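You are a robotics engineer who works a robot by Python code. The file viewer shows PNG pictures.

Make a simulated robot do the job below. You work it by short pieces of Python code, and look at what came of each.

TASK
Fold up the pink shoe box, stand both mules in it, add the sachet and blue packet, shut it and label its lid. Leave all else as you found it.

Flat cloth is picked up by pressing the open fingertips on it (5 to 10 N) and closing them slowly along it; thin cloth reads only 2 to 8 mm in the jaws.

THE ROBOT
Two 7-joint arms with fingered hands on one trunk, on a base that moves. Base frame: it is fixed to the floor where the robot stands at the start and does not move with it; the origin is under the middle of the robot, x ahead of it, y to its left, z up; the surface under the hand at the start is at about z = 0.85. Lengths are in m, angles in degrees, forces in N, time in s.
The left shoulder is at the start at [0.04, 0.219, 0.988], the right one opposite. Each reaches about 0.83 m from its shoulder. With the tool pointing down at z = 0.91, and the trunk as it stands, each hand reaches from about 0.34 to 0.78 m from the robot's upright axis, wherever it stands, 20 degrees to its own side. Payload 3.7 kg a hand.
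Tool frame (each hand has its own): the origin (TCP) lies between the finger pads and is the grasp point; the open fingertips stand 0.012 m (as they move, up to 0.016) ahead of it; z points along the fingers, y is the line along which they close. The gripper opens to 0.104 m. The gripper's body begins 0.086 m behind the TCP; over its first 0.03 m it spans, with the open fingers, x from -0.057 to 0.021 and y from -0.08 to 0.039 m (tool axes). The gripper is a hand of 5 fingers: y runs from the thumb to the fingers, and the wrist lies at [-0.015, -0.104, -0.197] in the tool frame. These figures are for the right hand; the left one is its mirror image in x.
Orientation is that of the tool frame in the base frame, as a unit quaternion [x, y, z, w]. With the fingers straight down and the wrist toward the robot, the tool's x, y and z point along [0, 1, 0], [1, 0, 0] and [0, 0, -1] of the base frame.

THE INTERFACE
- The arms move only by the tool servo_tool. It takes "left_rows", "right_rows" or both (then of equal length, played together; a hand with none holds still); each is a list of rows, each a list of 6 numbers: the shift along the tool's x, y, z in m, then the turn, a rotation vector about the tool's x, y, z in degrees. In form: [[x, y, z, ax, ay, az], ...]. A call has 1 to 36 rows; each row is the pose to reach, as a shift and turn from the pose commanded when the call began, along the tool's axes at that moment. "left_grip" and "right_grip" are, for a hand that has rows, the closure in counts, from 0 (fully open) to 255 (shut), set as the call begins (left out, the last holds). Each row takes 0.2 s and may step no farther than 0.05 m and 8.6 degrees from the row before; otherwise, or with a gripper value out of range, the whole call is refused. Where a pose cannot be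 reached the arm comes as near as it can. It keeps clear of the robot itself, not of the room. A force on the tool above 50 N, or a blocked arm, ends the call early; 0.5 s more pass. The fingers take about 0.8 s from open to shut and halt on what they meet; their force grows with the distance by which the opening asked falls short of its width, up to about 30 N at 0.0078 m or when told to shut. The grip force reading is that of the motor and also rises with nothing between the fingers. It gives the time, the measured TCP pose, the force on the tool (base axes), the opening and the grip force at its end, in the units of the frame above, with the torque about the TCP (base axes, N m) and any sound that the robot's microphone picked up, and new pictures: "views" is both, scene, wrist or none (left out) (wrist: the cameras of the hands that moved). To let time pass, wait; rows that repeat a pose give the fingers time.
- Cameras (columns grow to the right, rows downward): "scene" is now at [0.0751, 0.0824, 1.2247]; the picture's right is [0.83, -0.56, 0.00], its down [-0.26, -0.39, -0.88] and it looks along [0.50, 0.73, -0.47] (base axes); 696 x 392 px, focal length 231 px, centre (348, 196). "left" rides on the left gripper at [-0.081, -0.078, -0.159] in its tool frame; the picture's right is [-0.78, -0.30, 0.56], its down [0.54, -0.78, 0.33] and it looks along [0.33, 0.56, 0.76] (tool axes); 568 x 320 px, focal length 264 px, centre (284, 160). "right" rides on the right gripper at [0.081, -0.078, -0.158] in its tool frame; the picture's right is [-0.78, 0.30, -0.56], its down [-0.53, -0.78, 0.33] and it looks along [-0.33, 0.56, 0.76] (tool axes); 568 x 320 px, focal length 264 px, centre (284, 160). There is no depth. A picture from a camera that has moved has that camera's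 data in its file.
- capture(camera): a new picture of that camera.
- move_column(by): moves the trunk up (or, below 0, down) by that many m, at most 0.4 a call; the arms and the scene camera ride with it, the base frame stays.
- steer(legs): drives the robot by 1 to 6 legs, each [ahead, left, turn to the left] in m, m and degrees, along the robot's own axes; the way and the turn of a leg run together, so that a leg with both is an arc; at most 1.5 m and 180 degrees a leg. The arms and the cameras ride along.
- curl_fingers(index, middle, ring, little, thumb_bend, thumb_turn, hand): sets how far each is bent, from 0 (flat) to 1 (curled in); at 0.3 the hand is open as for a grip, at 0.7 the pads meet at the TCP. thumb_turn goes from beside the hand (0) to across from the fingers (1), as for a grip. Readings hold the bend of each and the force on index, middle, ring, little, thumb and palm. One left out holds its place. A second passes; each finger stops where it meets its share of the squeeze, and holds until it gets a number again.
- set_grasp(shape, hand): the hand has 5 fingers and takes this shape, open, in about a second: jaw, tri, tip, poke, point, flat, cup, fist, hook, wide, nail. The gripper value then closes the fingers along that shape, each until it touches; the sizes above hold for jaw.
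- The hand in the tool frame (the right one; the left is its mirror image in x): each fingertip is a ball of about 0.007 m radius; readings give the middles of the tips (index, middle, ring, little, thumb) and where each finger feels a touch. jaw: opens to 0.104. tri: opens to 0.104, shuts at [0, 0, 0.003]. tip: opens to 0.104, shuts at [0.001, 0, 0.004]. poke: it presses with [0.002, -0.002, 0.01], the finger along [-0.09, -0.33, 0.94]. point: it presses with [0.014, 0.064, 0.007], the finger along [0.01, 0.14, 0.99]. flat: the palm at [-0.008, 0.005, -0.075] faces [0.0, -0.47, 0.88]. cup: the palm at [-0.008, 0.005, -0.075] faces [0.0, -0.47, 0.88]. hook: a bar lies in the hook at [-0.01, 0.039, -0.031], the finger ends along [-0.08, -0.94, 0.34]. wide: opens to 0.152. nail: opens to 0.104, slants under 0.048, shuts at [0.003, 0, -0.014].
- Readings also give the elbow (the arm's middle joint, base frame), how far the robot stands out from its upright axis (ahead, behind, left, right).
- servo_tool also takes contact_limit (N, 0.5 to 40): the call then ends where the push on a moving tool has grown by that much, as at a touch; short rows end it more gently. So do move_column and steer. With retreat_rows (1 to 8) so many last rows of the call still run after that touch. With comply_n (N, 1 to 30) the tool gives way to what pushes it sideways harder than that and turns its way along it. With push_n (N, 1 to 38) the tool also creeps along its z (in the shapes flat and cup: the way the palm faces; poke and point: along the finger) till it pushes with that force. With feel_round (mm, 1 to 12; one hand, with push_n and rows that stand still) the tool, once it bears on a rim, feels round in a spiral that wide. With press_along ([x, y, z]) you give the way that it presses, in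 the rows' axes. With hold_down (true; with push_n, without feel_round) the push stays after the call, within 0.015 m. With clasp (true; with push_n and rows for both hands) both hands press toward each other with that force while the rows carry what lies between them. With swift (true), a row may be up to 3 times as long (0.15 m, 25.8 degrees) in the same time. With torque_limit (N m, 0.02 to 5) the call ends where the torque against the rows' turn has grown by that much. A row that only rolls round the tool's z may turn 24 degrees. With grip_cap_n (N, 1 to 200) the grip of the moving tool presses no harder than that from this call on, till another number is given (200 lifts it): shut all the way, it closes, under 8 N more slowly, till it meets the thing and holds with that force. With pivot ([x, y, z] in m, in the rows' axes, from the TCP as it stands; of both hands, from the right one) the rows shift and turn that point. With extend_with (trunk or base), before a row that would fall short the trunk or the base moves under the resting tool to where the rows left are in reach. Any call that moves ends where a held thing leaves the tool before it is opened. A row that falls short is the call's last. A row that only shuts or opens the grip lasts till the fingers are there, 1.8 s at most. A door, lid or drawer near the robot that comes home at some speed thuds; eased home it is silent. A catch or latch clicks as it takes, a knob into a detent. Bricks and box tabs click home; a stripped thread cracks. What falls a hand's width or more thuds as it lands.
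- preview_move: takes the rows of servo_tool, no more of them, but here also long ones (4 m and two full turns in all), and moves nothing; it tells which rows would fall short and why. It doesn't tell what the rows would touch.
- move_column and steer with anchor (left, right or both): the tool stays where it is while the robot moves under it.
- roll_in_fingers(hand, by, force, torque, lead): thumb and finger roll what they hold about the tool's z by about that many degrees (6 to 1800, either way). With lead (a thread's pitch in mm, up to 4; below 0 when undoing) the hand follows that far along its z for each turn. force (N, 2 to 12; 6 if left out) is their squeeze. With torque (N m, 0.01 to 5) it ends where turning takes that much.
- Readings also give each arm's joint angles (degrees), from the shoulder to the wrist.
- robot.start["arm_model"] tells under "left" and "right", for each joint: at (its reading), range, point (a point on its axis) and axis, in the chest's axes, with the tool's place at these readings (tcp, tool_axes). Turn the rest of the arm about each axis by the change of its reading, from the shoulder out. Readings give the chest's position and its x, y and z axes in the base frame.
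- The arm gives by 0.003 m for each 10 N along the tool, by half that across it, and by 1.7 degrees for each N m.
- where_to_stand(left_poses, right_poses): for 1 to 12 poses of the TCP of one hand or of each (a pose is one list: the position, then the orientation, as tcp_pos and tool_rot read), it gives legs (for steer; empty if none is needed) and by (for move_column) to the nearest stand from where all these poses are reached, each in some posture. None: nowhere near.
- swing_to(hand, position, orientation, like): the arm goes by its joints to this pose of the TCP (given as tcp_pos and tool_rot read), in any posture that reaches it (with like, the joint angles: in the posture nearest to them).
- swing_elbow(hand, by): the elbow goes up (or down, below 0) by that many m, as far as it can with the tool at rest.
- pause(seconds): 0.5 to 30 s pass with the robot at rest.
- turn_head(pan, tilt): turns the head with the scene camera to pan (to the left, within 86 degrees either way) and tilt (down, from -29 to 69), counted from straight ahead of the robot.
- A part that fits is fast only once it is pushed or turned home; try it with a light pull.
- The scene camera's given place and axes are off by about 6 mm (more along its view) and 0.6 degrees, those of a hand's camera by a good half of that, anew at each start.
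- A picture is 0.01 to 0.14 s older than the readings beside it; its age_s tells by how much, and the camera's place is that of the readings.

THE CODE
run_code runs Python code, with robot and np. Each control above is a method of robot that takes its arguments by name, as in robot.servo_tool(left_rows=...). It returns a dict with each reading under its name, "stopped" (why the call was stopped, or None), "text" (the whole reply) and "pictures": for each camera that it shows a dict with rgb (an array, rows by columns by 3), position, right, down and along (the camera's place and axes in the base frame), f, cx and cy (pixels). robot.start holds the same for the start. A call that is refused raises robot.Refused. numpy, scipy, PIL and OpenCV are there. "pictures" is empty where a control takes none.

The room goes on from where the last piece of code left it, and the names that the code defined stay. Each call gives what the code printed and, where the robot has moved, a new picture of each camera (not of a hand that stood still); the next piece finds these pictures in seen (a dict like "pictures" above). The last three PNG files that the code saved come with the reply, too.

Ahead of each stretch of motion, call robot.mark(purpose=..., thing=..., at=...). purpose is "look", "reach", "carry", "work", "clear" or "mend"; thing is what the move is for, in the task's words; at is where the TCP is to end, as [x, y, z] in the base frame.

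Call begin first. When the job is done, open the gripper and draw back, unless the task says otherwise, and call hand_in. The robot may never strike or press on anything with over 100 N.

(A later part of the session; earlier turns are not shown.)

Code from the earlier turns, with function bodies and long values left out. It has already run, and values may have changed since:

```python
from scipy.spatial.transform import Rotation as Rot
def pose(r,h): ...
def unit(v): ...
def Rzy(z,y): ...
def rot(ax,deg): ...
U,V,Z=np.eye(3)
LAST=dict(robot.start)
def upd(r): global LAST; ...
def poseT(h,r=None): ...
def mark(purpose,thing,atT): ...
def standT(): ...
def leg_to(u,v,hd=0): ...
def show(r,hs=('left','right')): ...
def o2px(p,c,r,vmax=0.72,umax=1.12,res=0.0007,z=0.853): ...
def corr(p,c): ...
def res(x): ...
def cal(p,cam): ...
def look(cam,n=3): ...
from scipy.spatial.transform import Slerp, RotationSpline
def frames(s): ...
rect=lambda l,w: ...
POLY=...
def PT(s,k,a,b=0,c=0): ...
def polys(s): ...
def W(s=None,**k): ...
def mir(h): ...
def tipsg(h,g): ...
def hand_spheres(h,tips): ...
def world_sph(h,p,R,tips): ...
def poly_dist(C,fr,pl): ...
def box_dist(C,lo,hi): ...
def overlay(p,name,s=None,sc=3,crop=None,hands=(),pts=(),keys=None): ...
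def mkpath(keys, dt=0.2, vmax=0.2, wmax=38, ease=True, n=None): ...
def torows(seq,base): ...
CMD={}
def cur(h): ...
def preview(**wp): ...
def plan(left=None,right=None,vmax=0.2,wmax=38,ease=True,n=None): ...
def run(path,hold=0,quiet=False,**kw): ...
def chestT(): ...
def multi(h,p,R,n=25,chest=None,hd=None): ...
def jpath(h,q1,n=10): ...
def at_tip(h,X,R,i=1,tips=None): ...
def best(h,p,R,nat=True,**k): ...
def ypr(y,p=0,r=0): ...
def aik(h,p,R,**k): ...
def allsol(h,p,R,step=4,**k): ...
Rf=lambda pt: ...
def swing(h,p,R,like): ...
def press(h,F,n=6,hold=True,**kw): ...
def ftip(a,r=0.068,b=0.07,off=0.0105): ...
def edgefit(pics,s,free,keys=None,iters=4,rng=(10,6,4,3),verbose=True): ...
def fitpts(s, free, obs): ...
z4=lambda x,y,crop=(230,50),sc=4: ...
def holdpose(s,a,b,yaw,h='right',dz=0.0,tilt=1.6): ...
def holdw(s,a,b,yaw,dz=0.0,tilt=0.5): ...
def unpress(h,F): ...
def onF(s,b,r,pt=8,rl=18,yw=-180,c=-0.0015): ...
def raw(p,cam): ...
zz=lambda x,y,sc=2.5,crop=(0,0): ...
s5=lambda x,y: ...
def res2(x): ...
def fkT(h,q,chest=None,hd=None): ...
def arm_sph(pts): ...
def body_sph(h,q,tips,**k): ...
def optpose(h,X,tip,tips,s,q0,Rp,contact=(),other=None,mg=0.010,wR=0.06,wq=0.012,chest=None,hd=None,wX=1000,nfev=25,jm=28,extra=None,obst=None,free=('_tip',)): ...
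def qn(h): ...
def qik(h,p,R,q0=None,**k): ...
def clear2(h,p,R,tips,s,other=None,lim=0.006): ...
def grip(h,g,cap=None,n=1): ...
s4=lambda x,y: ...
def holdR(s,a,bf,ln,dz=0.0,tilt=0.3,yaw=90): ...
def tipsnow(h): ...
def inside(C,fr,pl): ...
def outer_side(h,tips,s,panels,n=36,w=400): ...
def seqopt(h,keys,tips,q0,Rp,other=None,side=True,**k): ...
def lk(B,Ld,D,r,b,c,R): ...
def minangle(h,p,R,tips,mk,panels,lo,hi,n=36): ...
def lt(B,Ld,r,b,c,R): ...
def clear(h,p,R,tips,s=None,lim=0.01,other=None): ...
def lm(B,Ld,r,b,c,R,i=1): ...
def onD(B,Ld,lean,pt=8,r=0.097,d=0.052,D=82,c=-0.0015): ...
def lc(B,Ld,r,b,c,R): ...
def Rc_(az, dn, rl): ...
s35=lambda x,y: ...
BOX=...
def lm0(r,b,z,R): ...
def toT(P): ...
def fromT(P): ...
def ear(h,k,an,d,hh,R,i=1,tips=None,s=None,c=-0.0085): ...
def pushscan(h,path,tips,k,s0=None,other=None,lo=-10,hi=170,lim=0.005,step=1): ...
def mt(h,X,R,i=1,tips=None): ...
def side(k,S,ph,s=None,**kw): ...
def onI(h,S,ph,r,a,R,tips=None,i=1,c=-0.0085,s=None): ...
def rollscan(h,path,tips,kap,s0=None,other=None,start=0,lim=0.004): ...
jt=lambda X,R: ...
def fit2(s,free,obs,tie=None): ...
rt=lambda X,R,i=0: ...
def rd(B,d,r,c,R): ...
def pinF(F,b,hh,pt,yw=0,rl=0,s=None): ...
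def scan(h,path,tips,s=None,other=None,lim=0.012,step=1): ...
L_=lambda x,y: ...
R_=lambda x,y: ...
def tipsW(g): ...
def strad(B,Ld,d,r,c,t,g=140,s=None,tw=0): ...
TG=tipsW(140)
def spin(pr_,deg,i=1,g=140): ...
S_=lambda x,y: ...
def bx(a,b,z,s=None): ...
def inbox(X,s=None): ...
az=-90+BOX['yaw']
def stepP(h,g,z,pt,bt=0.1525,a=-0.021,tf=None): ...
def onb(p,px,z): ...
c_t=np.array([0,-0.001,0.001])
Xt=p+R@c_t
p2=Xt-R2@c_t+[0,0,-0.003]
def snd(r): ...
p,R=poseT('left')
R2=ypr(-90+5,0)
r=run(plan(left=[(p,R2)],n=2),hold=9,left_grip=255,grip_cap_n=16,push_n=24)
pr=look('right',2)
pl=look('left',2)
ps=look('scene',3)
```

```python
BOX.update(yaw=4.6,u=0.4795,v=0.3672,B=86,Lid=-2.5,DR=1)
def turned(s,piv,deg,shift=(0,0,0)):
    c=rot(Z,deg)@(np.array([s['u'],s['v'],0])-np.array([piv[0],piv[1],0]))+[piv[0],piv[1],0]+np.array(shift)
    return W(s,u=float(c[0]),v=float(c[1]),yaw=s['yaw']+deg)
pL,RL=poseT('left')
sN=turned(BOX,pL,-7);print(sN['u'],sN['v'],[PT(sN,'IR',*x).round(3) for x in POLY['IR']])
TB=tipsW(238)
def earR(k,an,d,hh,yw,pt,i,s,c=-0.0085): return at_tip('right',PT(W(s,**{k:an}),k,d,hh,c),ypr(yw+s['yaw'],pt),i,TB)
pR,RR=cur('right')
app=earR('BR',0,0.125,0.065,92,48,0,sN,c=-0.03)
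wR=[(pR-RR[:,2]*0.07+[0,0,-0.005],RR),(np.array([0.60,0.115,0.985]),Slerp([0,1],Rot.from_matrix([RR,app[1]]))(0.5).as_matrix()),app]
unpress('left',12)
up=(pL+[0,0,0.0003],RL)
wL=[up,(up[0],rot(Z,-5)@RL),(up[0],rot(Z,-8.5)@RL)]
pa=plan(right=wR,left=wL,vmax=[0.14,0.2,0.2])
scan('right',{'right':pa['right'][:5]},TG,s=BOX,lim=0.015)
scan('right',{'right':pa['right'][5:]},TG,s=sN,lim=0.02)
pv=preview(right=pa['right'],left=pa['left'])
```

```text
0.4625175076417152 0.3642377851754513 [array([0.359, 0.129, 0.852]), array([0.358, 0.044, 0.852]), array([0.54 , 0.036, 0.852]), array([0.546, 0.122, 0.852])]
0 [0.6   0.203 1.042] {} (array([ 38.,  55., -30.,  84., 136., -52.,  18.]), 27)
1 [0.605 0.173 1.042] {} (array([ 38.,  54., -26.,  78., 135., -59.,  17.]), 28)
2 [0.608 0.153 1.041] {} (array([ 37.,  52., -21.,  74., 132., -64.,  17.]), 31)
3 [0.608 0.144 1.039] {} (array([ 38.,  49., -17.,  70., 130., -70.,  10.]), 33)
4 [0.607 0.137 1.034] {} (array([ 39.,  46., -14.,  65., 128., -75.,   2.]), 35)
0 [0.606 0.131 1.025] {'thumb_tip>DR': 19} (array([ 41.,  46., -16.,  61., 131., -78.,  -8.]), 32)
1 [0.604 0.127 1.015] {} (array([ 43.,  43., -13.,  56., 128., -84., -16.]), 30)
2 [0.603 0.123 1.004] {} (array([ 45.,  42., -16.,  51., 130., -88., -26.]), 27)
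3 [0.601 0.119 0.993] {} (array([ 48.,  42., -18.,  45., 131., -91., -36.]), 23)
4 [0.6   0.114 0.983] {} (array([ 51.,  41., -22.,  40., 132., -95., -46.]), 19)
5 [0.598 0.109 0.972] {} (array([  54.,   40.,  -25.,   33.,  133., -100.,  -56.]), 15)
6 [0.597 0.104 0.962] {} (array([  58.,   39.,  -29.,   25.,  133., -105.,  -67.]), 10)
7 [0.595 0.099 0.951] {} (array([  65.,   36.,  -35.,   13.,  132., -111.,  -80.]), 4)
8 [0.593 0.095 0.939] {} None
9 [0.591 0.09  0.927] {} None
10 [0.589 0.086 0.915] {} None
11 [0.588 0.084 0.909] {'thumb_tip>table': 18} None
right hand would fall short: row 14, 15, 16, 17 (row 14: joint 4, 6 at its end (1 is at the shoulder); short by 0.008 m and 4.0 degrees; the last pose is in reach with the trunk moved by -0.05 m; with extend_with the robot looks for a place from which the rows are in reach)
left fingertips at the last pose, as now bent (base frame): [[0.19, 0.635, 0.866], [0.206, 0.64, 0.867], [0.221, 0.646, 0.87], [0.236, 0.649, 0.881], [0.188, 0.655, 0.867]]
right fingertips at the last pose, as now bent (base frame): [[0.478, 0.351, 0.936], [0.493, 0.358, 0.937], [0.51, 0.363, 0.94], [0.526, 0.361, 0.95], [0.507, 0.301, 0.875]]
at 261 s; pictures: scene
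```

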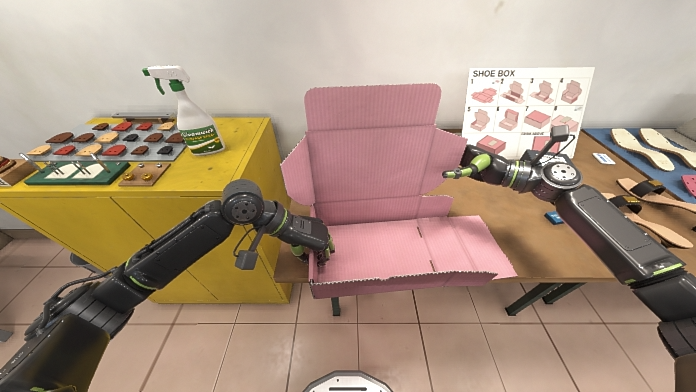

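```python
def hs(s,t=30,yw=0):
    Rb=rot(Z,s['yaw']+yw);return Rb@Rzy([0,np.cos(np.radians(t)),-np.sin(np.radians(t))],[1,0,0])
def earH(k,an,d,hh,s,i,yw=0,t=30,c=-0.0085,T_=None): return at_tip('right',PT(W(s,**{k:an}),k,d,hh,c),hs(s,t,yw),i,TG if T_ is None else T_)
app=earH('BR',0,0.112,0.06,sN,1,yw=-5,c=-0.028)
wR=[(pR-RR[:,2]*0.065+[0,0,-0.005],RR),(np.array([0.575,0.118,0.98]),Slerp([0,1],Rot.from_matrix([RR,app[1]]))(0.55).as_matrix()),app]
wL=[up,(up[0],rot(Z,-5)@RL),(up[0],rot(Z,-8.5)@RL)]
pa=plan(right=wR,left=wL,vmax=[0.13,0.14,0.12])
scan('right',{'right':pa['right'][:4]},TG,s=BOX,lim=0.02)
scan('right',{'right':pa['right'][4:]},TG,s=sN,lim=0.02)
pv=preview(right=pa['right'],left=pa['left'])
def earsR(s):
    wb=[earH('BR',0,0.058,0.05,s,1,-4,c=-0.014),earH('BR',30,0.06,0.05,s,1,0),earH('BR',60,0.064,0.05,s,1,0),earH('BR',90,0.066,0.05,s,1,-4),earH('BR',118,0.068,0.05,s,1,-9),earH('BR',141,0.068,0.05,s,1,-14)]
    return wb
pb=mkpath({'right':[app]+earsR(sN)},vmax=0.1)
pushscan('right',pb,TG,'BR',s0=sN,lim=0.008)
```

```text
0 [0.602 0.206 1.042] {} (array([ 38.,  55., -31.,  84., 136., -52.,  18.]), 27)
1 [0.606 0.181 1.041] {} (array([ 37.,  53., -25.,  79., 134., -58.,  18.]), 30)
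2 [0.607 0.16  1.041] {} (array([ 37.,  51., -20.,  76., 131., -63.,  18.]), 33)
3 [0.603 0.144 1.034] {} (array([ 35.,  53., -18.,  77., 128., -63.,  18.]), 35)
0 [0.592 0.129 1.012] {'thumb_tip>DR': 17} (array([ 33.,  62., -27.,  80., 137., -56.,  11.]), 27)
1 [0.579 0.119 0.987] {} (array([ 24.,  63., -19.,  85., 132., -53.,  10.]), 32)
2 [0.568 0.117 0.967] {} (array([ 18.,  67., -19.,  90., 133., -46.,   8.]), 31)
3 [0.556 0.116 0.949] {} (array([ 12.,  71., -19.,  94., 134., -39.,   5.]), 30)
4 [0.545 0.115 0.93 ] {} (array([  6.,  75., -19.,  99., 135., -32.,   2.]), 28)
5 [0.539 0.115 0.922] {'idx_tip>BR': 18} (array([  1.,  75., -15., 101., 132., -30.,   4.]), 32)
every row is in reach
left fingertips at the last pose, as now bent (base frame): [[0.19, 0.635, 0.866], [0.206, 0.64, 0.867], [0.221, 0.646, 0.87], [0.236, 0.649, 0.881], [0.188, 0.655, 0.867]]
right fingertips at the last pose, as now bent (base frame): [[0.476, 0.352, 0.925], [0.479, 0.344, 0.91], [0.483, 0.332, 0.898], [0.49, 0.315, 0.892], [0.397, 0.322, 0.92]]
0 [0.58  0.124 0.907] -10 {} [  2.  74. -16. 103. 127. -28.   8.]
1 [0.577 0.148 0.904] -10.0 {'mid>BR': 8, 'mid_tip>BR': 8, 'ring_tip>BR': 8} [  3.  72. -18. 106. 119. -26.  14.]
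2 [0.571 0.161 0.902] -4.0 {'idx>BR': 8, 'idx_tip>BR': 6, 'mid>BR': 4, 'mid_tip>BR': 6, 'ring>BR': 8, 'ring_tip>BR': 7, 'lit_tip>BR': 3} [  2.  71. -17. 108. 115. -25.  18.]
3 [0.559 0.164 0.902] 5.0 {'idx>BR': 5, 'idx_tip>BR': 1, 'mid>BR': 4, 'mid_tip>BR': 2, 'ring_tip>BR': 4, 'lit_tip>BR': 4} [ -2.  72. -14. 109. 117. -26.  15.]
4 [0.537 0.165 0.904] 30.0 {'idx_tip>BR': 1, 'mid_tip>BR': 6} [-12.  72.  -5. 112. 120. -27.  11.]
5 [0.519 0.17  0.905] 48.0 {'idx_tip>BR': 0, 'mid_tip>BR': 7} [-21.  72.   3. 115. 120. -27.  11.]
6 [0.504 0.184 0.906] 67.0 {'idx_tip>BR': 1} [-26.  71.   7. 120. 114. -26.  16.]
7 [0.495 0.199 0.907] 82.0 {'idx_tip>BR': 0} [-31.  74.   8. 125. 108. -17.  24.]
8 [0.49  0.217 0.907] 98.0 {'idx_tip>BR': 1} [-27.  68.   5. 129.  83. -21.  46.]
9 [0.492 0.234 0.907] 112.0 {'idx_tip>BR': 0, 'mid_tip>BR': 7} [-22.  57.   4. 132.  67. -31.  56.]
10 [0.494 0.251 0.907] 125.0 {'idx_tip>BR': 0, 'mid_tip>BR': 6} [-18.  50.   1. 135.  55. -37.  64.]
11 [0.504 0.265 0.906] 139.0 {'idx_tip>BR': 1, 'mid_tip>BR': 6} [-14.  43.  -3. 136.  45. -43.  70.]
12 [0.509 0.271 0.906] 145.0 {'idx_tip>BR': 0, 'mid_tip>BR': 5} [-11.  42.  -6. 136.  40. -44.  74.]
at 261 s; pictures: scene
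```

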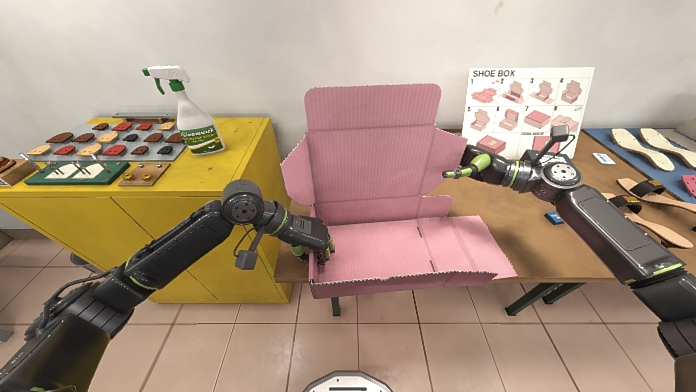

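```python
app=earH('BR',0,0.115,0.052,sN,1,yw=-3,c=-0.03)
wR=[(pR-RR[:,2]*0.065+[0,0,-0.005],RR),(np.array([0.575,0.116,0.98]),Slerp([0,1],Rot.from_matrix([RR,app[1]]))(0.55).as_matrix()),app]
wL=[up,(up[0],rot(Z,-5)@RL),(up[0],rot(Z,-8.5)@RL)]
pa=plan(right=wR,left=wL,vmax=[0.12,0.11,0.1])
mark('reach','back-right ear of the shoe box',app[0])
r=run(pa,left_grip=255,grip_cap_n=28);snd(r)
ps=look('scene',2);pr=look('right',2)
overlay(ps,'s.png',sN,sc=4.3,crop=(265,70,565,335))
overlay(pr,'r.png',sN,sc=2.4)
```

```text
t 264.7 stopped None []
  left p [0.4456 0.5024 0.8703] z [-0.01  0.   -1.  ] y [-0.06 -1.   -0.  ] F [-1.6  2.7  5. ] open 0.0083 ff [16.2, 6.6, 0.3, 0.0, 23.5, 0.1] q [44.0, 38.1, -47.8, 113.5, 81.7, -80.3, -34.4]
  right p [0.538  0.1128 0.913 ] z [ 0.08  0.86 -0.5 ] y [ 1.   -0.09  0.  ] F [-0.3  0.4  0.6] open 0.0681 ff [0.1, 0.1, 0.1, 0.1, 0.0, 0.1] q [8.3, 76.9, -24.6, 97.4, 141.7, -30.7, -6.6]
  >> ['left_touch: [[-0.0015, 0.0062, 0.0024], [0.0088, 0.0048, 0.0024], -, -, [-0.0008, -0.0037, 0.0013]]', "left joints allow a turn about the tool's z of: [170.0, -100.0]", "right joints allow a turn about the tool's z of: [160.0, -100.0]"]
SOUND: []
at 265 s; pictures: scene, right, left, s.png, r.png
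```

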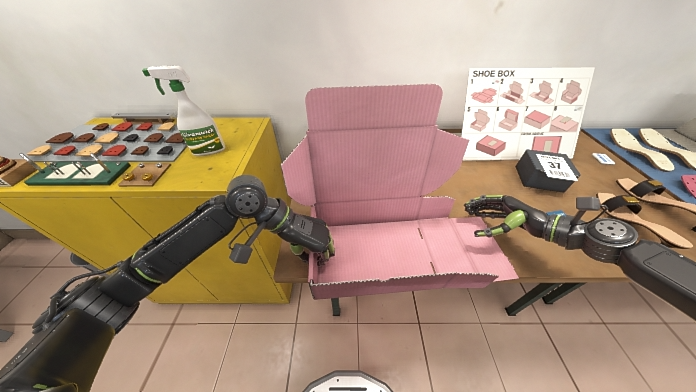

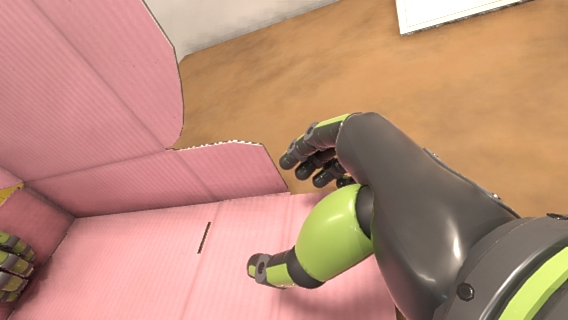

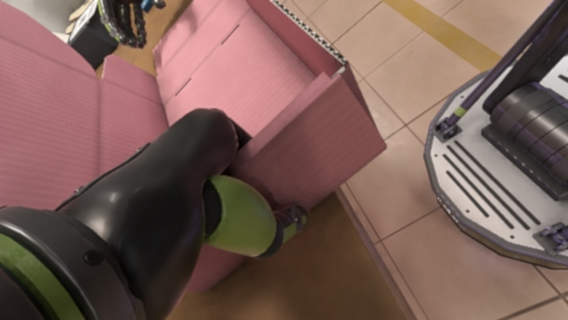

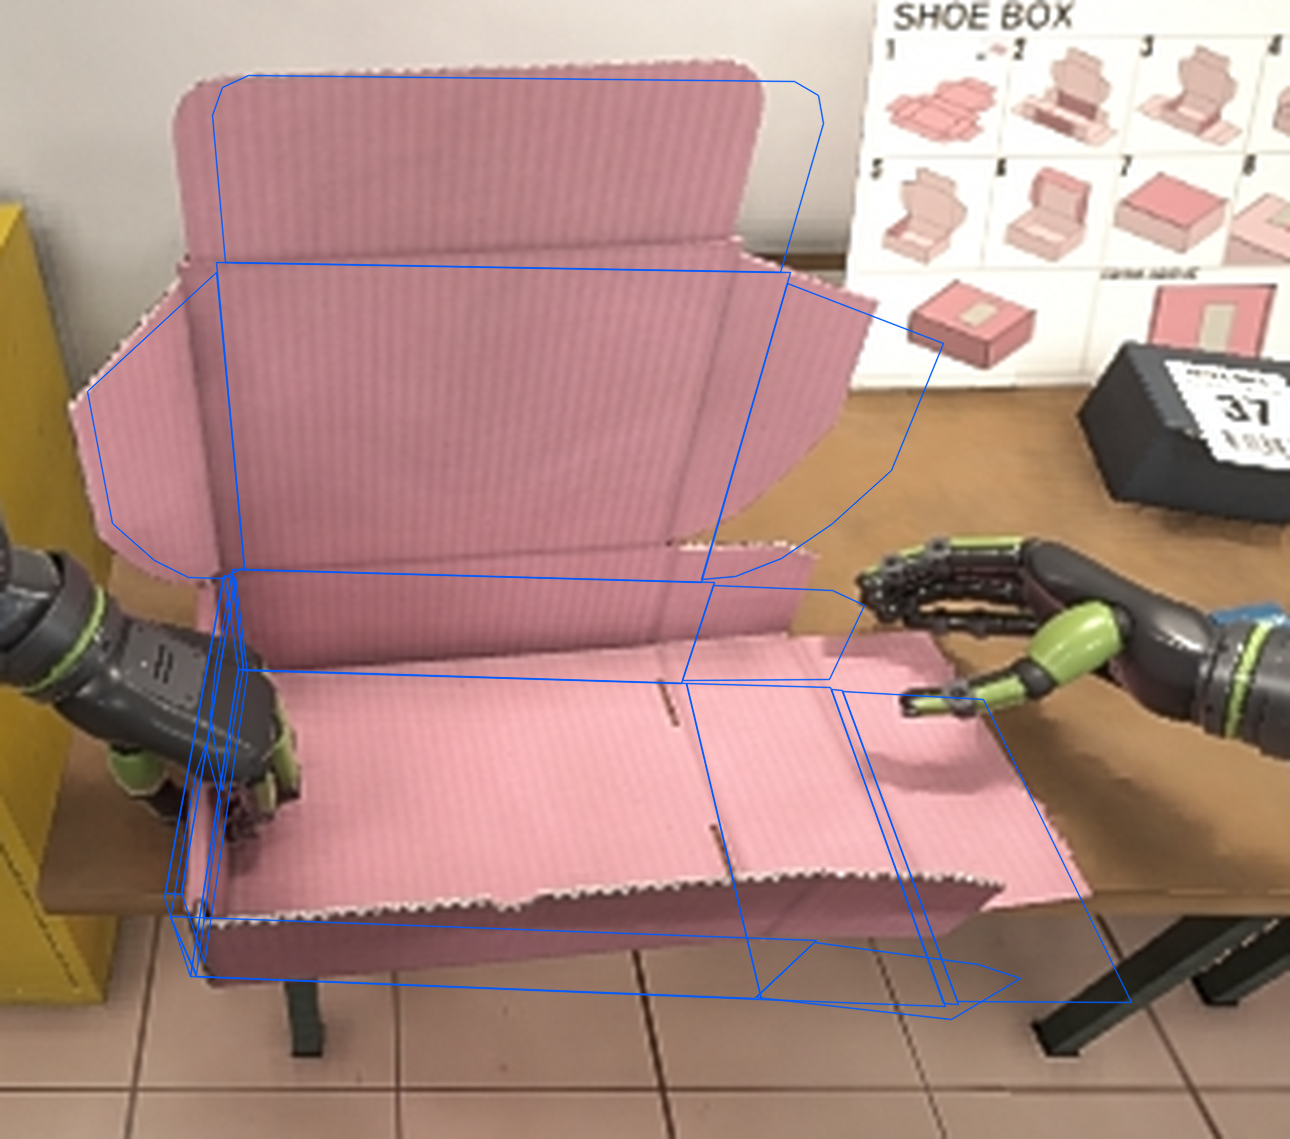

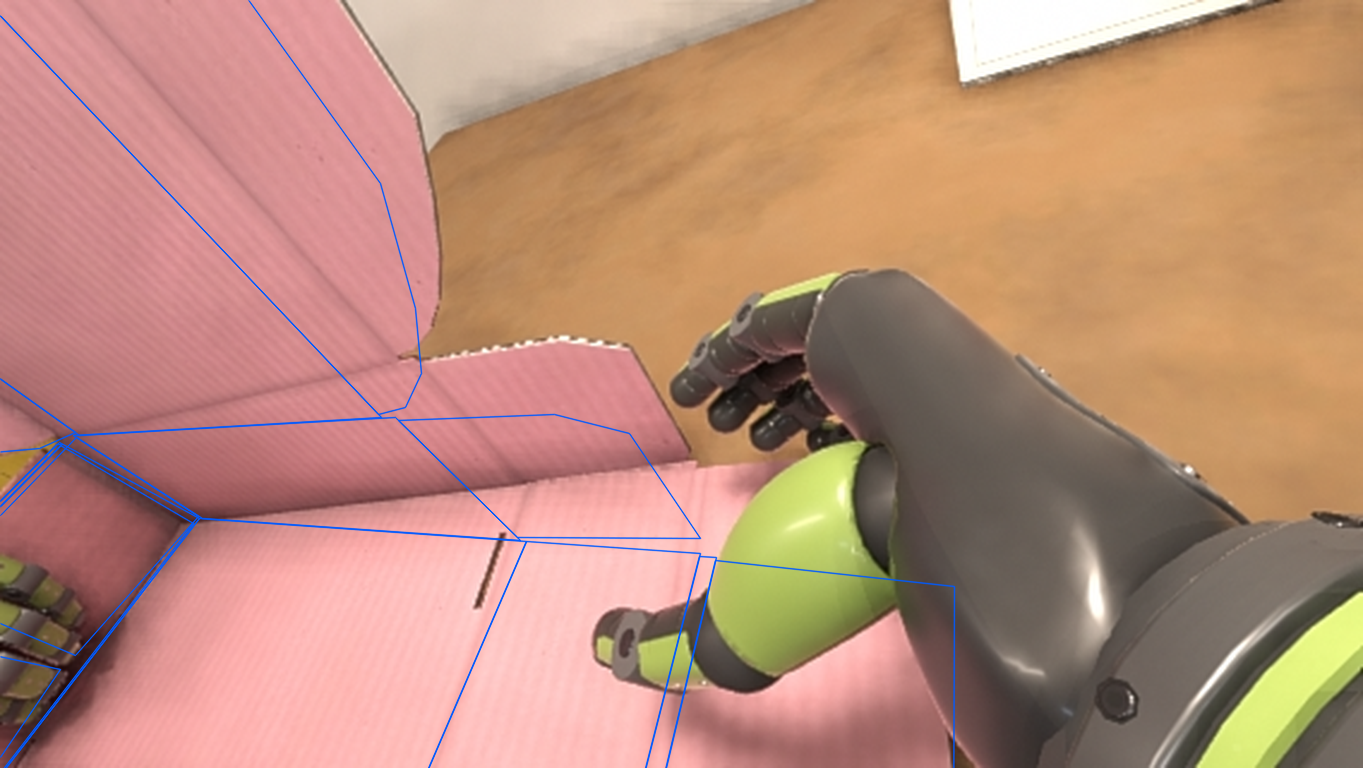

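```python
S_=lambda x,y:zz(x,y,4.3,(265,70));R_=lambda x,y:zz(x,y,2.4)
obs=[(ps,S_(660,645),'base',(0.0955,-0.141)),(ps,S_(1092,892),'IR',(0.0855,-0.091)),(ps,S_(928,633),'IR',(0.0855,0.091)),(ps,S_(200,925),'F',(0.088,0.139)),(ps,S_(213,986),'base',(-0.0975,0.1425)),
(ps,S_(672,545),'B',(0.088,-0.135)),(ps,S_(878,302),'DR',(0.08,0.154)),(ps,S_(738,238),'Lid',(0.187,-0.13)),(ps,S_(183,262),'Lid',(0.187,0.13)),(ps,S_(818,555),'BR',(0.093,0.069)),(ps,S_(1003,886),'FR',(0.093,0.069)),
(pr,R_(525,483),'base',(0.0955,-0.141)),(pr,R_(632,347),'BR',(0.093,0.069)),(pr,R_(696,462),'SR',(0.0895,0.0965)),(pr,R_(400,357),'B',(0.088,-0.135)),(pr,R_(420,115),'DR',(0.08,0.081))]
s1=fit2(BOX,['u','v','yaw','F','B','Lid','DR','BR','FR'],obs);BOX.update(s1)
def earsR(s):
    return [earH('BR',0,0.11,0.046,s,1,-3,c=-0.028),earH('BR',0,0.056,0.042,s,1,-3,c=-0.018),earH('BR',28,0.056,0.042,s,1,0),earH('BR',58,0.058,0.042,s,1,2),earH('BR',88,0.059,0.042,s,1,2),earH('BR',116,0.06,0.042,s,1,0),earH('BR',139,0.06,0.042,s,1,-4)]
wb=earsR(BOX);pa=plan(right=wb,vmax=[0.12,0.12,0.1,0.1,0.1,0.1,0.08])
pushscan('right',pa,TG,'BR',lim=0.008)
pv=preview(right=pa['right'])
```

```text
{'u': 0.4771, 'v': 0.3639, 'yaw': 4.6581, 'F': 83.7855, 'B': 85.923, 'Lid': -2.2988, 'DR': 0.3552, 'BR': -1.7276, 'FR': -3.6201} res [-1.2 -0.   0.6  0.8  0.2 -0.3 -0.  -0.   0.2 -0.6  0.1 -0.4  0.4 -1.3 -0.5  0.4  0.9  0.5  0.2 -0.3  0.6 -0.3  1.1  0.3 -1.7 -0.5 -0.5  0.1  1.5
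  1.  -0.8 -0.7]
0 [0.599 0.109 0.9  ] -10 {} [ 14.  70. -23.  92. 130. -38.   1.]
1 [0.622 0.12  0.897] -10 {} [ 23.  64. -27.  85. 126. -45.   1.]
2 [0.624 0.136 0.895] -10 {} [ 25.  62. -29.  85. 124. -45.   1.]
3 [0.618 0.165 0.894] -10 {} [ 27.  64. -36.  91. 125. -39.   4.]
4 [0.609 0.179 0.893] -4.0 {'idx>BR': 6, 'idx_tip>BR': 6, 'mid>BR': 3, 'mid_tip>BR': 7, 'ring_tip>BR': 8, 'lit_tip>BR': 4} [ 24.  64. -33.  94. 121. -37.   7.]
5 [0.591 0.179 0.894] 13.0 {'idx_tip>BR': 1, 'mid_tip>BR': 3, 'ring_tip>BR': 8} [ 19.  65. -29.  97. 122. -38.   6.]
6 [0.571 0.179 0.896] 36.0 {'idx_tip>BR': 0, 'mid_tip>BR': 6} [ 13.  66. -23. 100. 123. -40.   4.]
7 [0.552 0.187 0.897] 58.0 {'idx_tip>BR': 1} [  7.  67. -18. 103. 122. -40.   5.]
8 [0.539 0.2   0.898] 76.0 {'idx_tip>BR': 0} [  3.  66. -15. 107. 119. -39.   8.]
9 [0.53  0.217 0.899] 95.0 {'idx_tip>BR': 1} [  2.  65. -14. 111. 114. -37.  12.]
10 [0.529 0.236 0.899] 112.0 {'idx_tip>BR': 1, 'mid_tip>BR': 7} [  2.  64. -16. 114. 107. -35.  20.]
11 [0.529 0.252 0.898] 126.0 {'idx_tip>BR': 1, 'mid_tip>BR': 7} [  3.  62. -18. 117.  98. -32.  28.]
12 [0.535 0.265 0.898] 138.0 {'idx_tip>BR': 1, 'mid_tip>BR': 6} [  6.  61. -21. 119.  88. -30.  38.]
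13 [0.539 0.269 0.898] 143.0 {'idx>BR': 8, 'idx_tip>BR': 0, 'mid_tip>BR': 5} [  7.  60. -22. 119.  84. -30.  42.]
every row is in reach
right fingertips at the last pose, as now bent (base frame): [[0.369, 0.48, 0.912], [0.373, 0.472, 0.897], [0.379, 0.462, 0.884], [0.388, 0.446, 0.879], [0.295, 0.44, 0.907]]
at 265 s; pictures: scene
```

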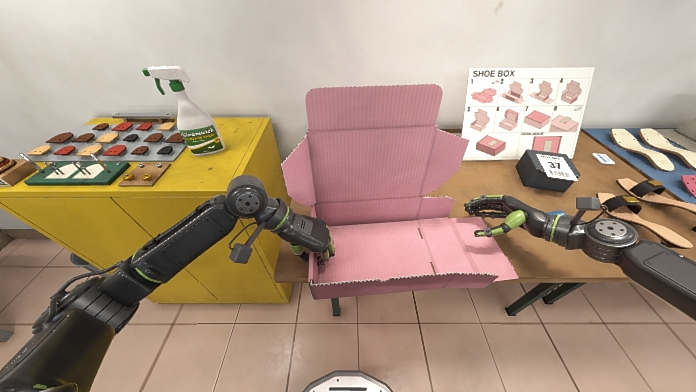

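```python
mark('work','back-right ear of the shoe box',wb[-1][0])
r=run(pa);snd(r)
ps=look('scene',2);pr=look('right',2)
s=W(BOX,BR=140)
overlay(ps,'s.png',s,sc=4.3,crop=(265,70,565,335))
overlay(pr,'r.png',s,sc=2.4)
```

```text
t 268.1 stopped None []
  right p [0.4982 0.2687 0.9102] z [-0.01  0.87 -0.5 ] y [ 1.    0.   -0.01] F [ 2.4 -9.2  1.5] open 0.0687 ff [2.8, 0.4, 0.1, 0.7, 0.0, 7.0] q [31.9, 73.3, -55.8, 119.0, 92.1, -13.1, 43.5]
  >> ['left_touch: [[-0.0045, 0.0024, 0.002], [0.0108, 0.0025, 0.0025], [0.0281, 0.0046, -0.0007], -, [0.002, -0.0071, 0.0018]]', 'right_touch: [[0.0058, 0.0362, 0.0049], [-0.0112, 0.036, 0.005], -, [-0.0438, 0.0289, -0.035], -]', "right joints allow a turn about the tool's z of: [0.0, 0.0]"]
SOUND: []
at 268 s; pictures: scene, right, s.png, r.png
```

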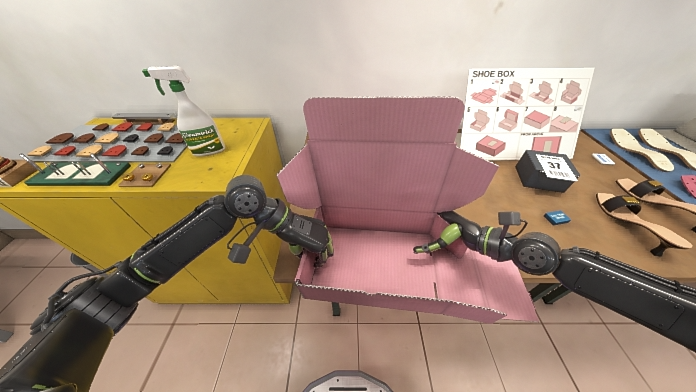

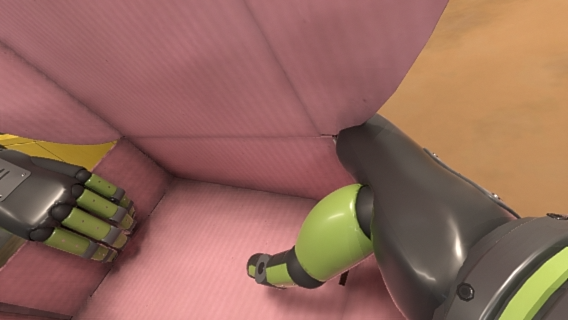

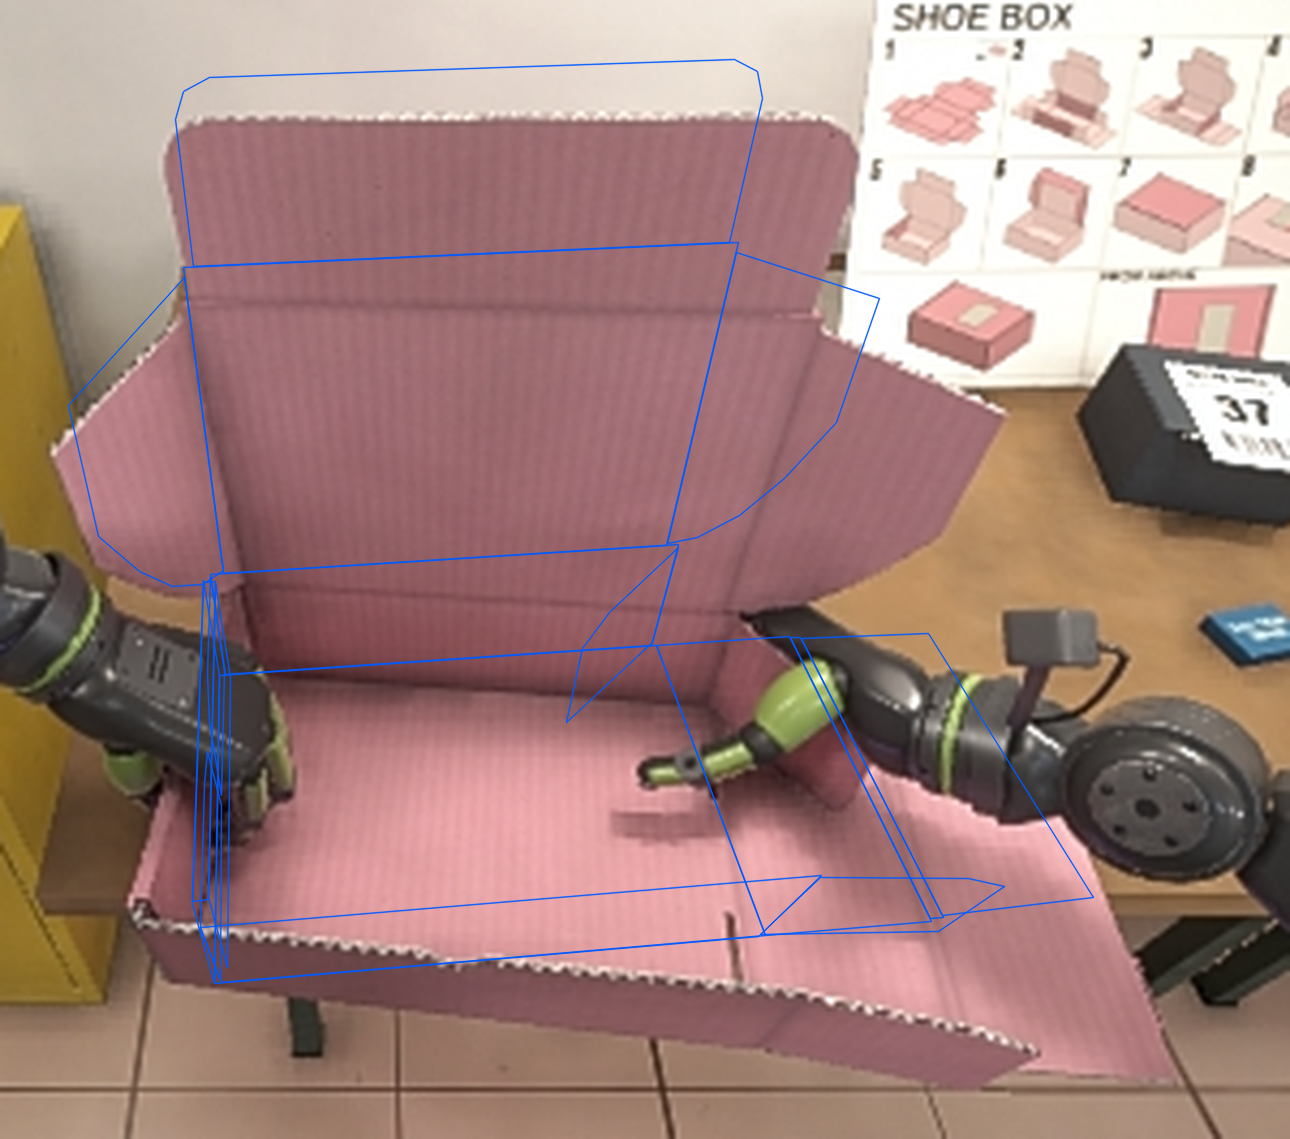

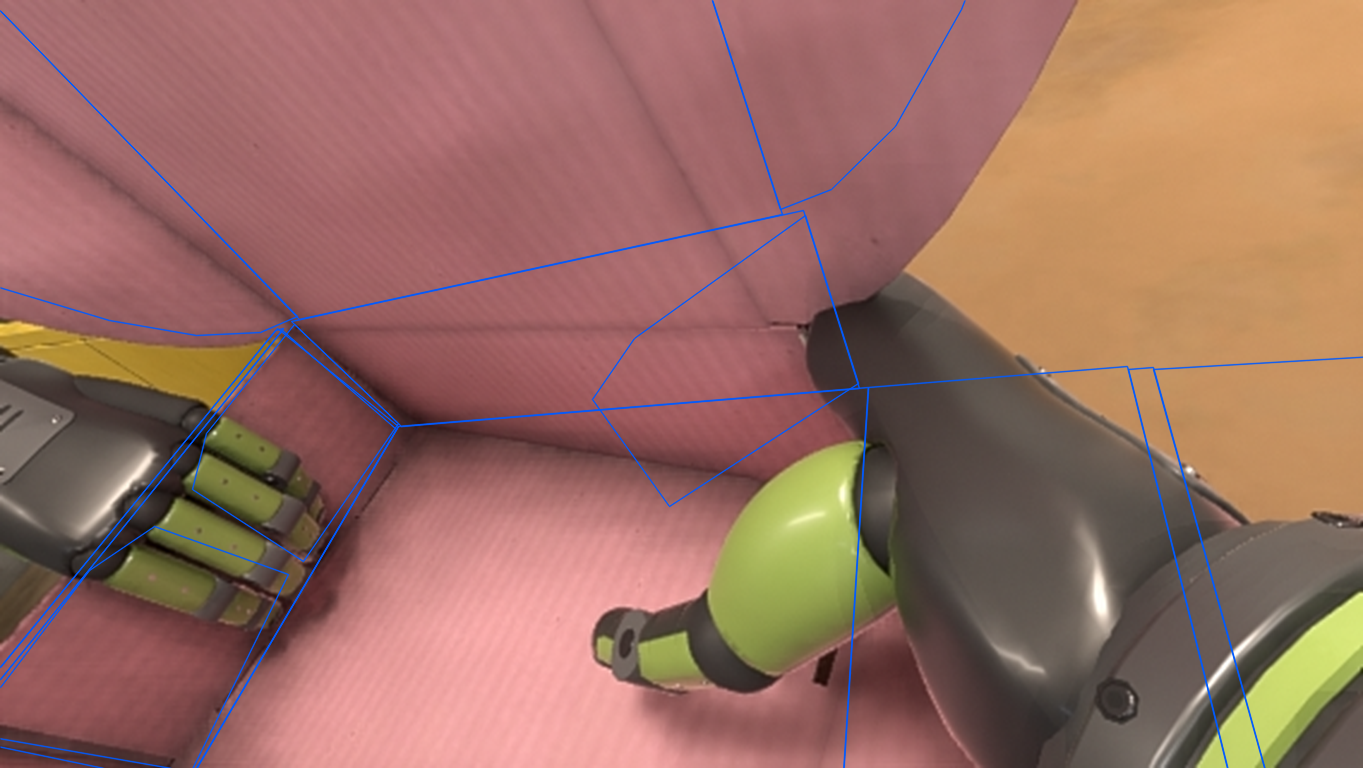

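```python
show(LAST,['left','right']);print(LAST['left_fingertips'])
pl=look('left',2)
obs=[(ps,S_(708,705),'base',(0.0955,-0.139)),(ps,S_(1180,1086),'IR',(0.0855,-0.091)),(ps,S_(137,916),'F',(0.088,0.139)),(ps,S_(168,982),'base',(-0.0975,0.1425)),
(ps,S_(738,612),'B',(0.088,-0.135)),(ps,S_(1005,412),'DR',(0.08,0.154)),(ps,S_(820,318),'Lid',(0.187,-0.13)),(ps,S_(181,300),'Lid',(0.187,0.13)),(ps,S_(843,810),'BR',(0.093,0.003)),(ps,S_(1040,1053),'FR',(0.093,0.069)),(ps,S_(243,586),'B',(0.088,0.135)),
(pr,R_(405,428),'base',(0.0955,0.135)),(pr,R_(772,326),'B',(0.088,-0.1315)),(pr,R_(305,330),'B',(0.088,0.1315))]
s1=fit2(W(BOX,yaw=-9,u=0.445,BR=45,pitch=0,roll=0),['u','v','yaw','F','B','Lid','DR','BR','FR'],obs)
s2=fit2(W(s1),['u','v','z','yaw','pitch','roll','F','B','Lid','DR','BR','FR'],obs)
overlay(ps,'s.png',s1,sc=4.3,crop=(265,70,565,335));overlay(pl,'l.png',s1,sc=2.4)
print(clear('right',*poseT('right'),LAST['right_fingertips'],s1,0.01))
```

```text
t 268.1 stopped None [('heard', 'click, click')]
  left p [0.4465 0.5071 0.8701] z [-0.01  0.01 -1.  ] y [-0.06 -1.   -0.01] F [-1.5 10.1  5.9] open 0.0078 ff [9.4, 3.5, 4.0, 0.0, 25.6, 0.0] q [43.9, 38.4, -47.7, 113.4, 82.0, -80.5, -35.0]
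  right p [0.4982 0.2687 0.9102] z [-0.01  0.87 -0.5 ] y [ 1.    0.   -0.01] F [ 2.4 -9.2  1.5] open 0.0687 ff [2.8, 0.4, 0.1, 0.7, 0.0, 7.0] q [31.9, 73.3, -55.8, 119.0, 92.1, -13.1, 43.5]
[[-0.0051, 0.0075, 0.002], [0.0112, 0.0091, 0.001], [0.0285, 0.0092, -0.0018], [0.0425, 0.0126, -0.0133], [0.0023, -0.0109, 0.0025]]
{'u': 0.4463, 'v': 0.3692, 'yaw': -5.5527, 'F': 89.7237, 'B': 86.2819, 'Lid': 4.1861, 'DR': 7.0135, 'BR': 39.1227, 'FR': -9.2393} res [-4.4  2.9 -8.2 -1.9  2.4  0.8 -0.1  3.2 -4.9  0.9 -3.4  1.2 -0.4  2.8  7.   0.  -1.6 -1.2 -3.8  0.7 -1.1 -0.7  2.9  3.7  5.   2.9 -0.4 -0.5]
{'u': 0.445, 'v': 0.3671, 'z': 0.8611, 'yaw': -6.8954, 'pitch': 0.9384, 'roll': -1.9238, 'F': 86.4383, 'B': 89.3245, 'Lid': 3.4735, 'DR': 8.048, 'BR': 43.3831, 'FR': -6.1775} res [-1.4  1.8 -0.1 -0.5  0.2  0.  -0.2  1.1 -2.4  0.1  0.4 -0.1  0.4  0.9  3.8  0.3  0.5  0.4  0.6 -0.1 -0.5 -1.1  4.5  1.8 -1.6 -0.9 -2.2 -1.4]
{'idx>B': -4, 'idx_tip>B': -6, 'mid>B': -3, 'mid_tip>B': -4, 'ring>B': 3, 'ring_tip>B': -2, 'lit>B': 1, 'lit_tip>B': 2, 'idx>Lid': -5, 'mid>Lid': 7, 'idx>BR': -2, 'mid>BR': -5, 'ring>BR': 2, 'lit>BR': 1, 'lit_tip>BR': 4, 'palm>BR': -16, 'idx>DR': -10, 'mid>DR': 0, 'palm>DR': -10}
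at 268 s; pictures: s.png, l.png
```

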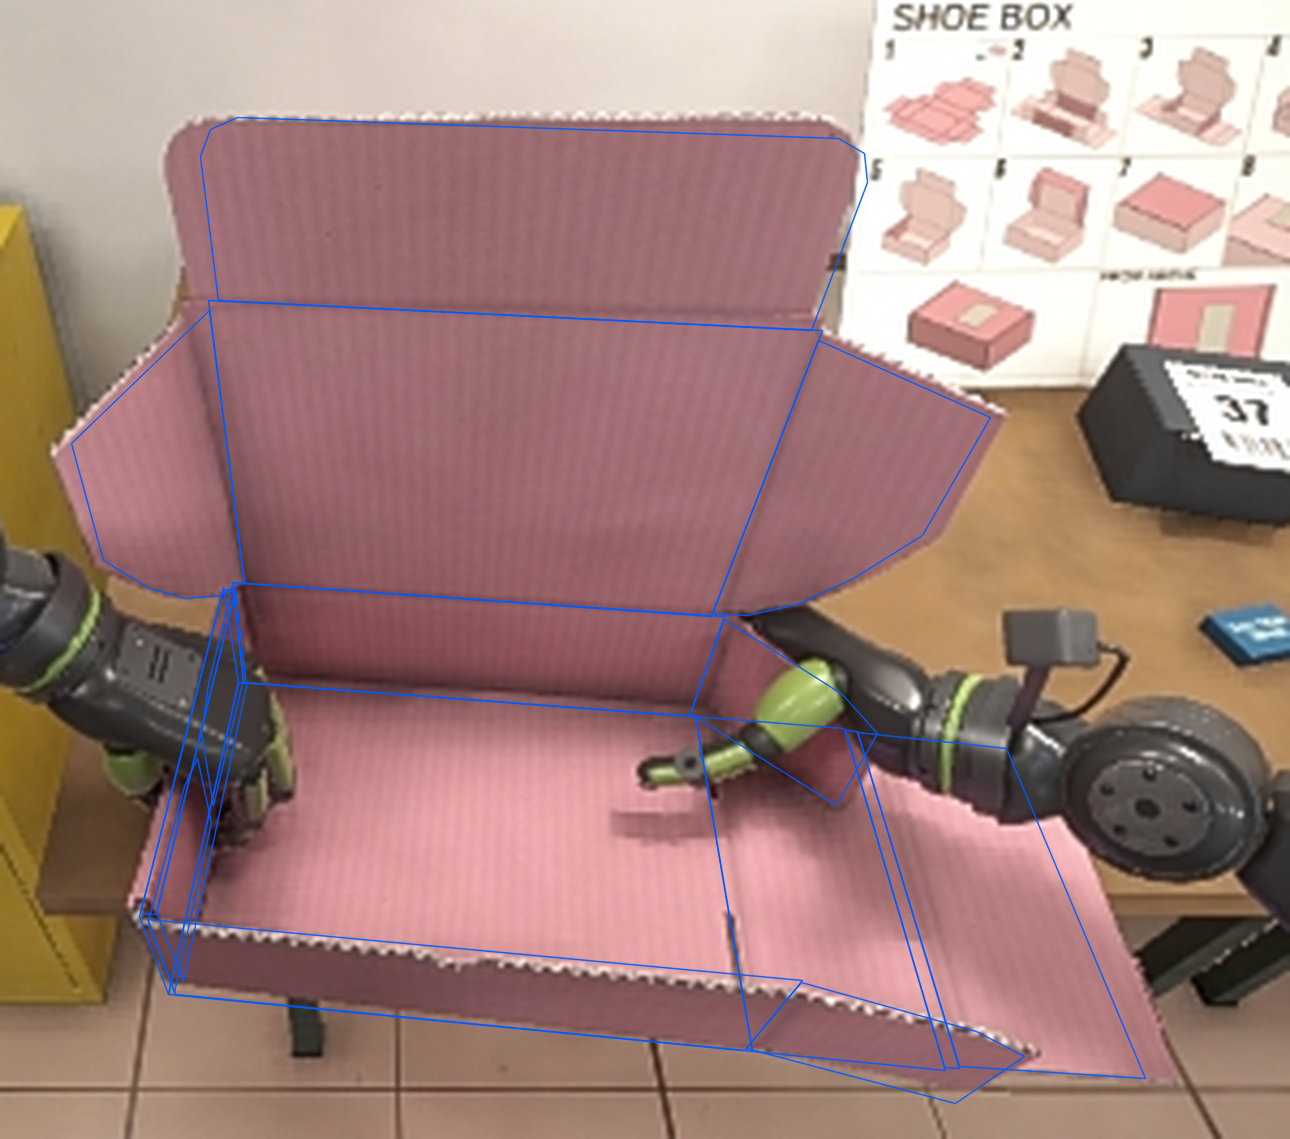

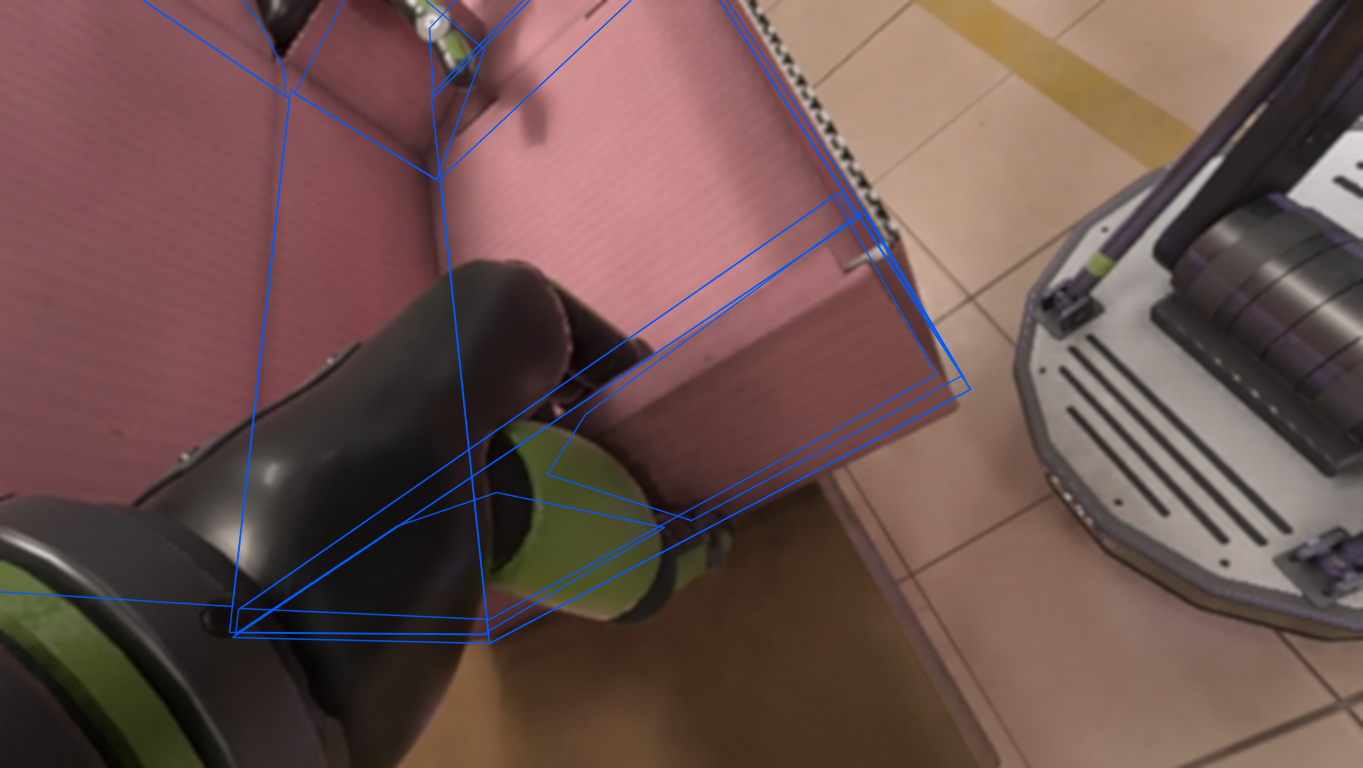

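```python
LAST.pop('heard',None)
pR,RR=cur('right')
tgt=(pR+[-0.004,-0.10,-0.002],RR)
mark('mend','back-right ear of the shoe box',tgt[0])
r=run(plan(right=[(pR+[0.002,-0.05,-0.001],RR),tgt],vmax=0.12))
mark('work','left wall of the shoe box',poseT('left')[0])
CMD.pop('left',None)
r=press('left',22,n=6)
ps=look('scene',2);pr=look('right',2)
s=W(s1,yaw=-6.5,u=0.445,v=0.362,F=85,B=86,Lid=0,BR=25)
overlay(ps,'s.png',s,sc=4.3,crop=(265,70,565,335))
overlay(pr,'r.png',s,sc=2.4)
```

```text
t 269.8 stopped None []
  right p [0.493  0.1701 0.9071] z [-0.01  0.86 -0.5 ] y [ 1.    0.01 -0.  ] F [-0.1  0.5  0.7] open 0.0681 ff [0.0, 0.1, 0.0, 0.0, 0.1, 0.1] q [5.3, 81.1, -28.6, 109.1, 146.3, -24.1, -11.6]
  >> ['left_touch: [[-0.0045, 0.0044, 0.0033], [0.0118, 0.0048, 0.0021], [0.0279, 0.0056, -0.0011], -, [0.0009, -0.0046, 0.0016]]', "right joints allow a turn about the tool's z of: [0.0, -160.0]"]
  [left off target by 0.0034 m, 0.9 deg]
t 271.2 stopped None []
  left p [0.448  0.5044 0.8675] z [ 0.01 -0.   -1.  ] y [-0.06 -1.    0.  ] F [ 1.3  4.9 19.9] open 0.0066 ff [16.2, 6.6, 2.4, 0.8, 31.1, 0.0] q [43.7, 38.1, -47.7, 113.2, 81.4, -79.7, -35.1]
  >> ['left_mean force: [-0.85, 4.24, 17.82]', 'left_touch: [[-0.0108, 0.0041, 0.0029], [0.0109, 0.0051, 0.0015], [0.0276, 0.0073, -0.0009], [0.0424, 0.008, -0.0136], [-0.0001, -0.006, 0.0019]]', 'right_mean force: [-0.04, -0.08, 0.07]', "left joints allow a turn about the tool's z of: [160.0, -100.0]"]
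at 271 s; pictures: scene, right, s.png, r.png
```

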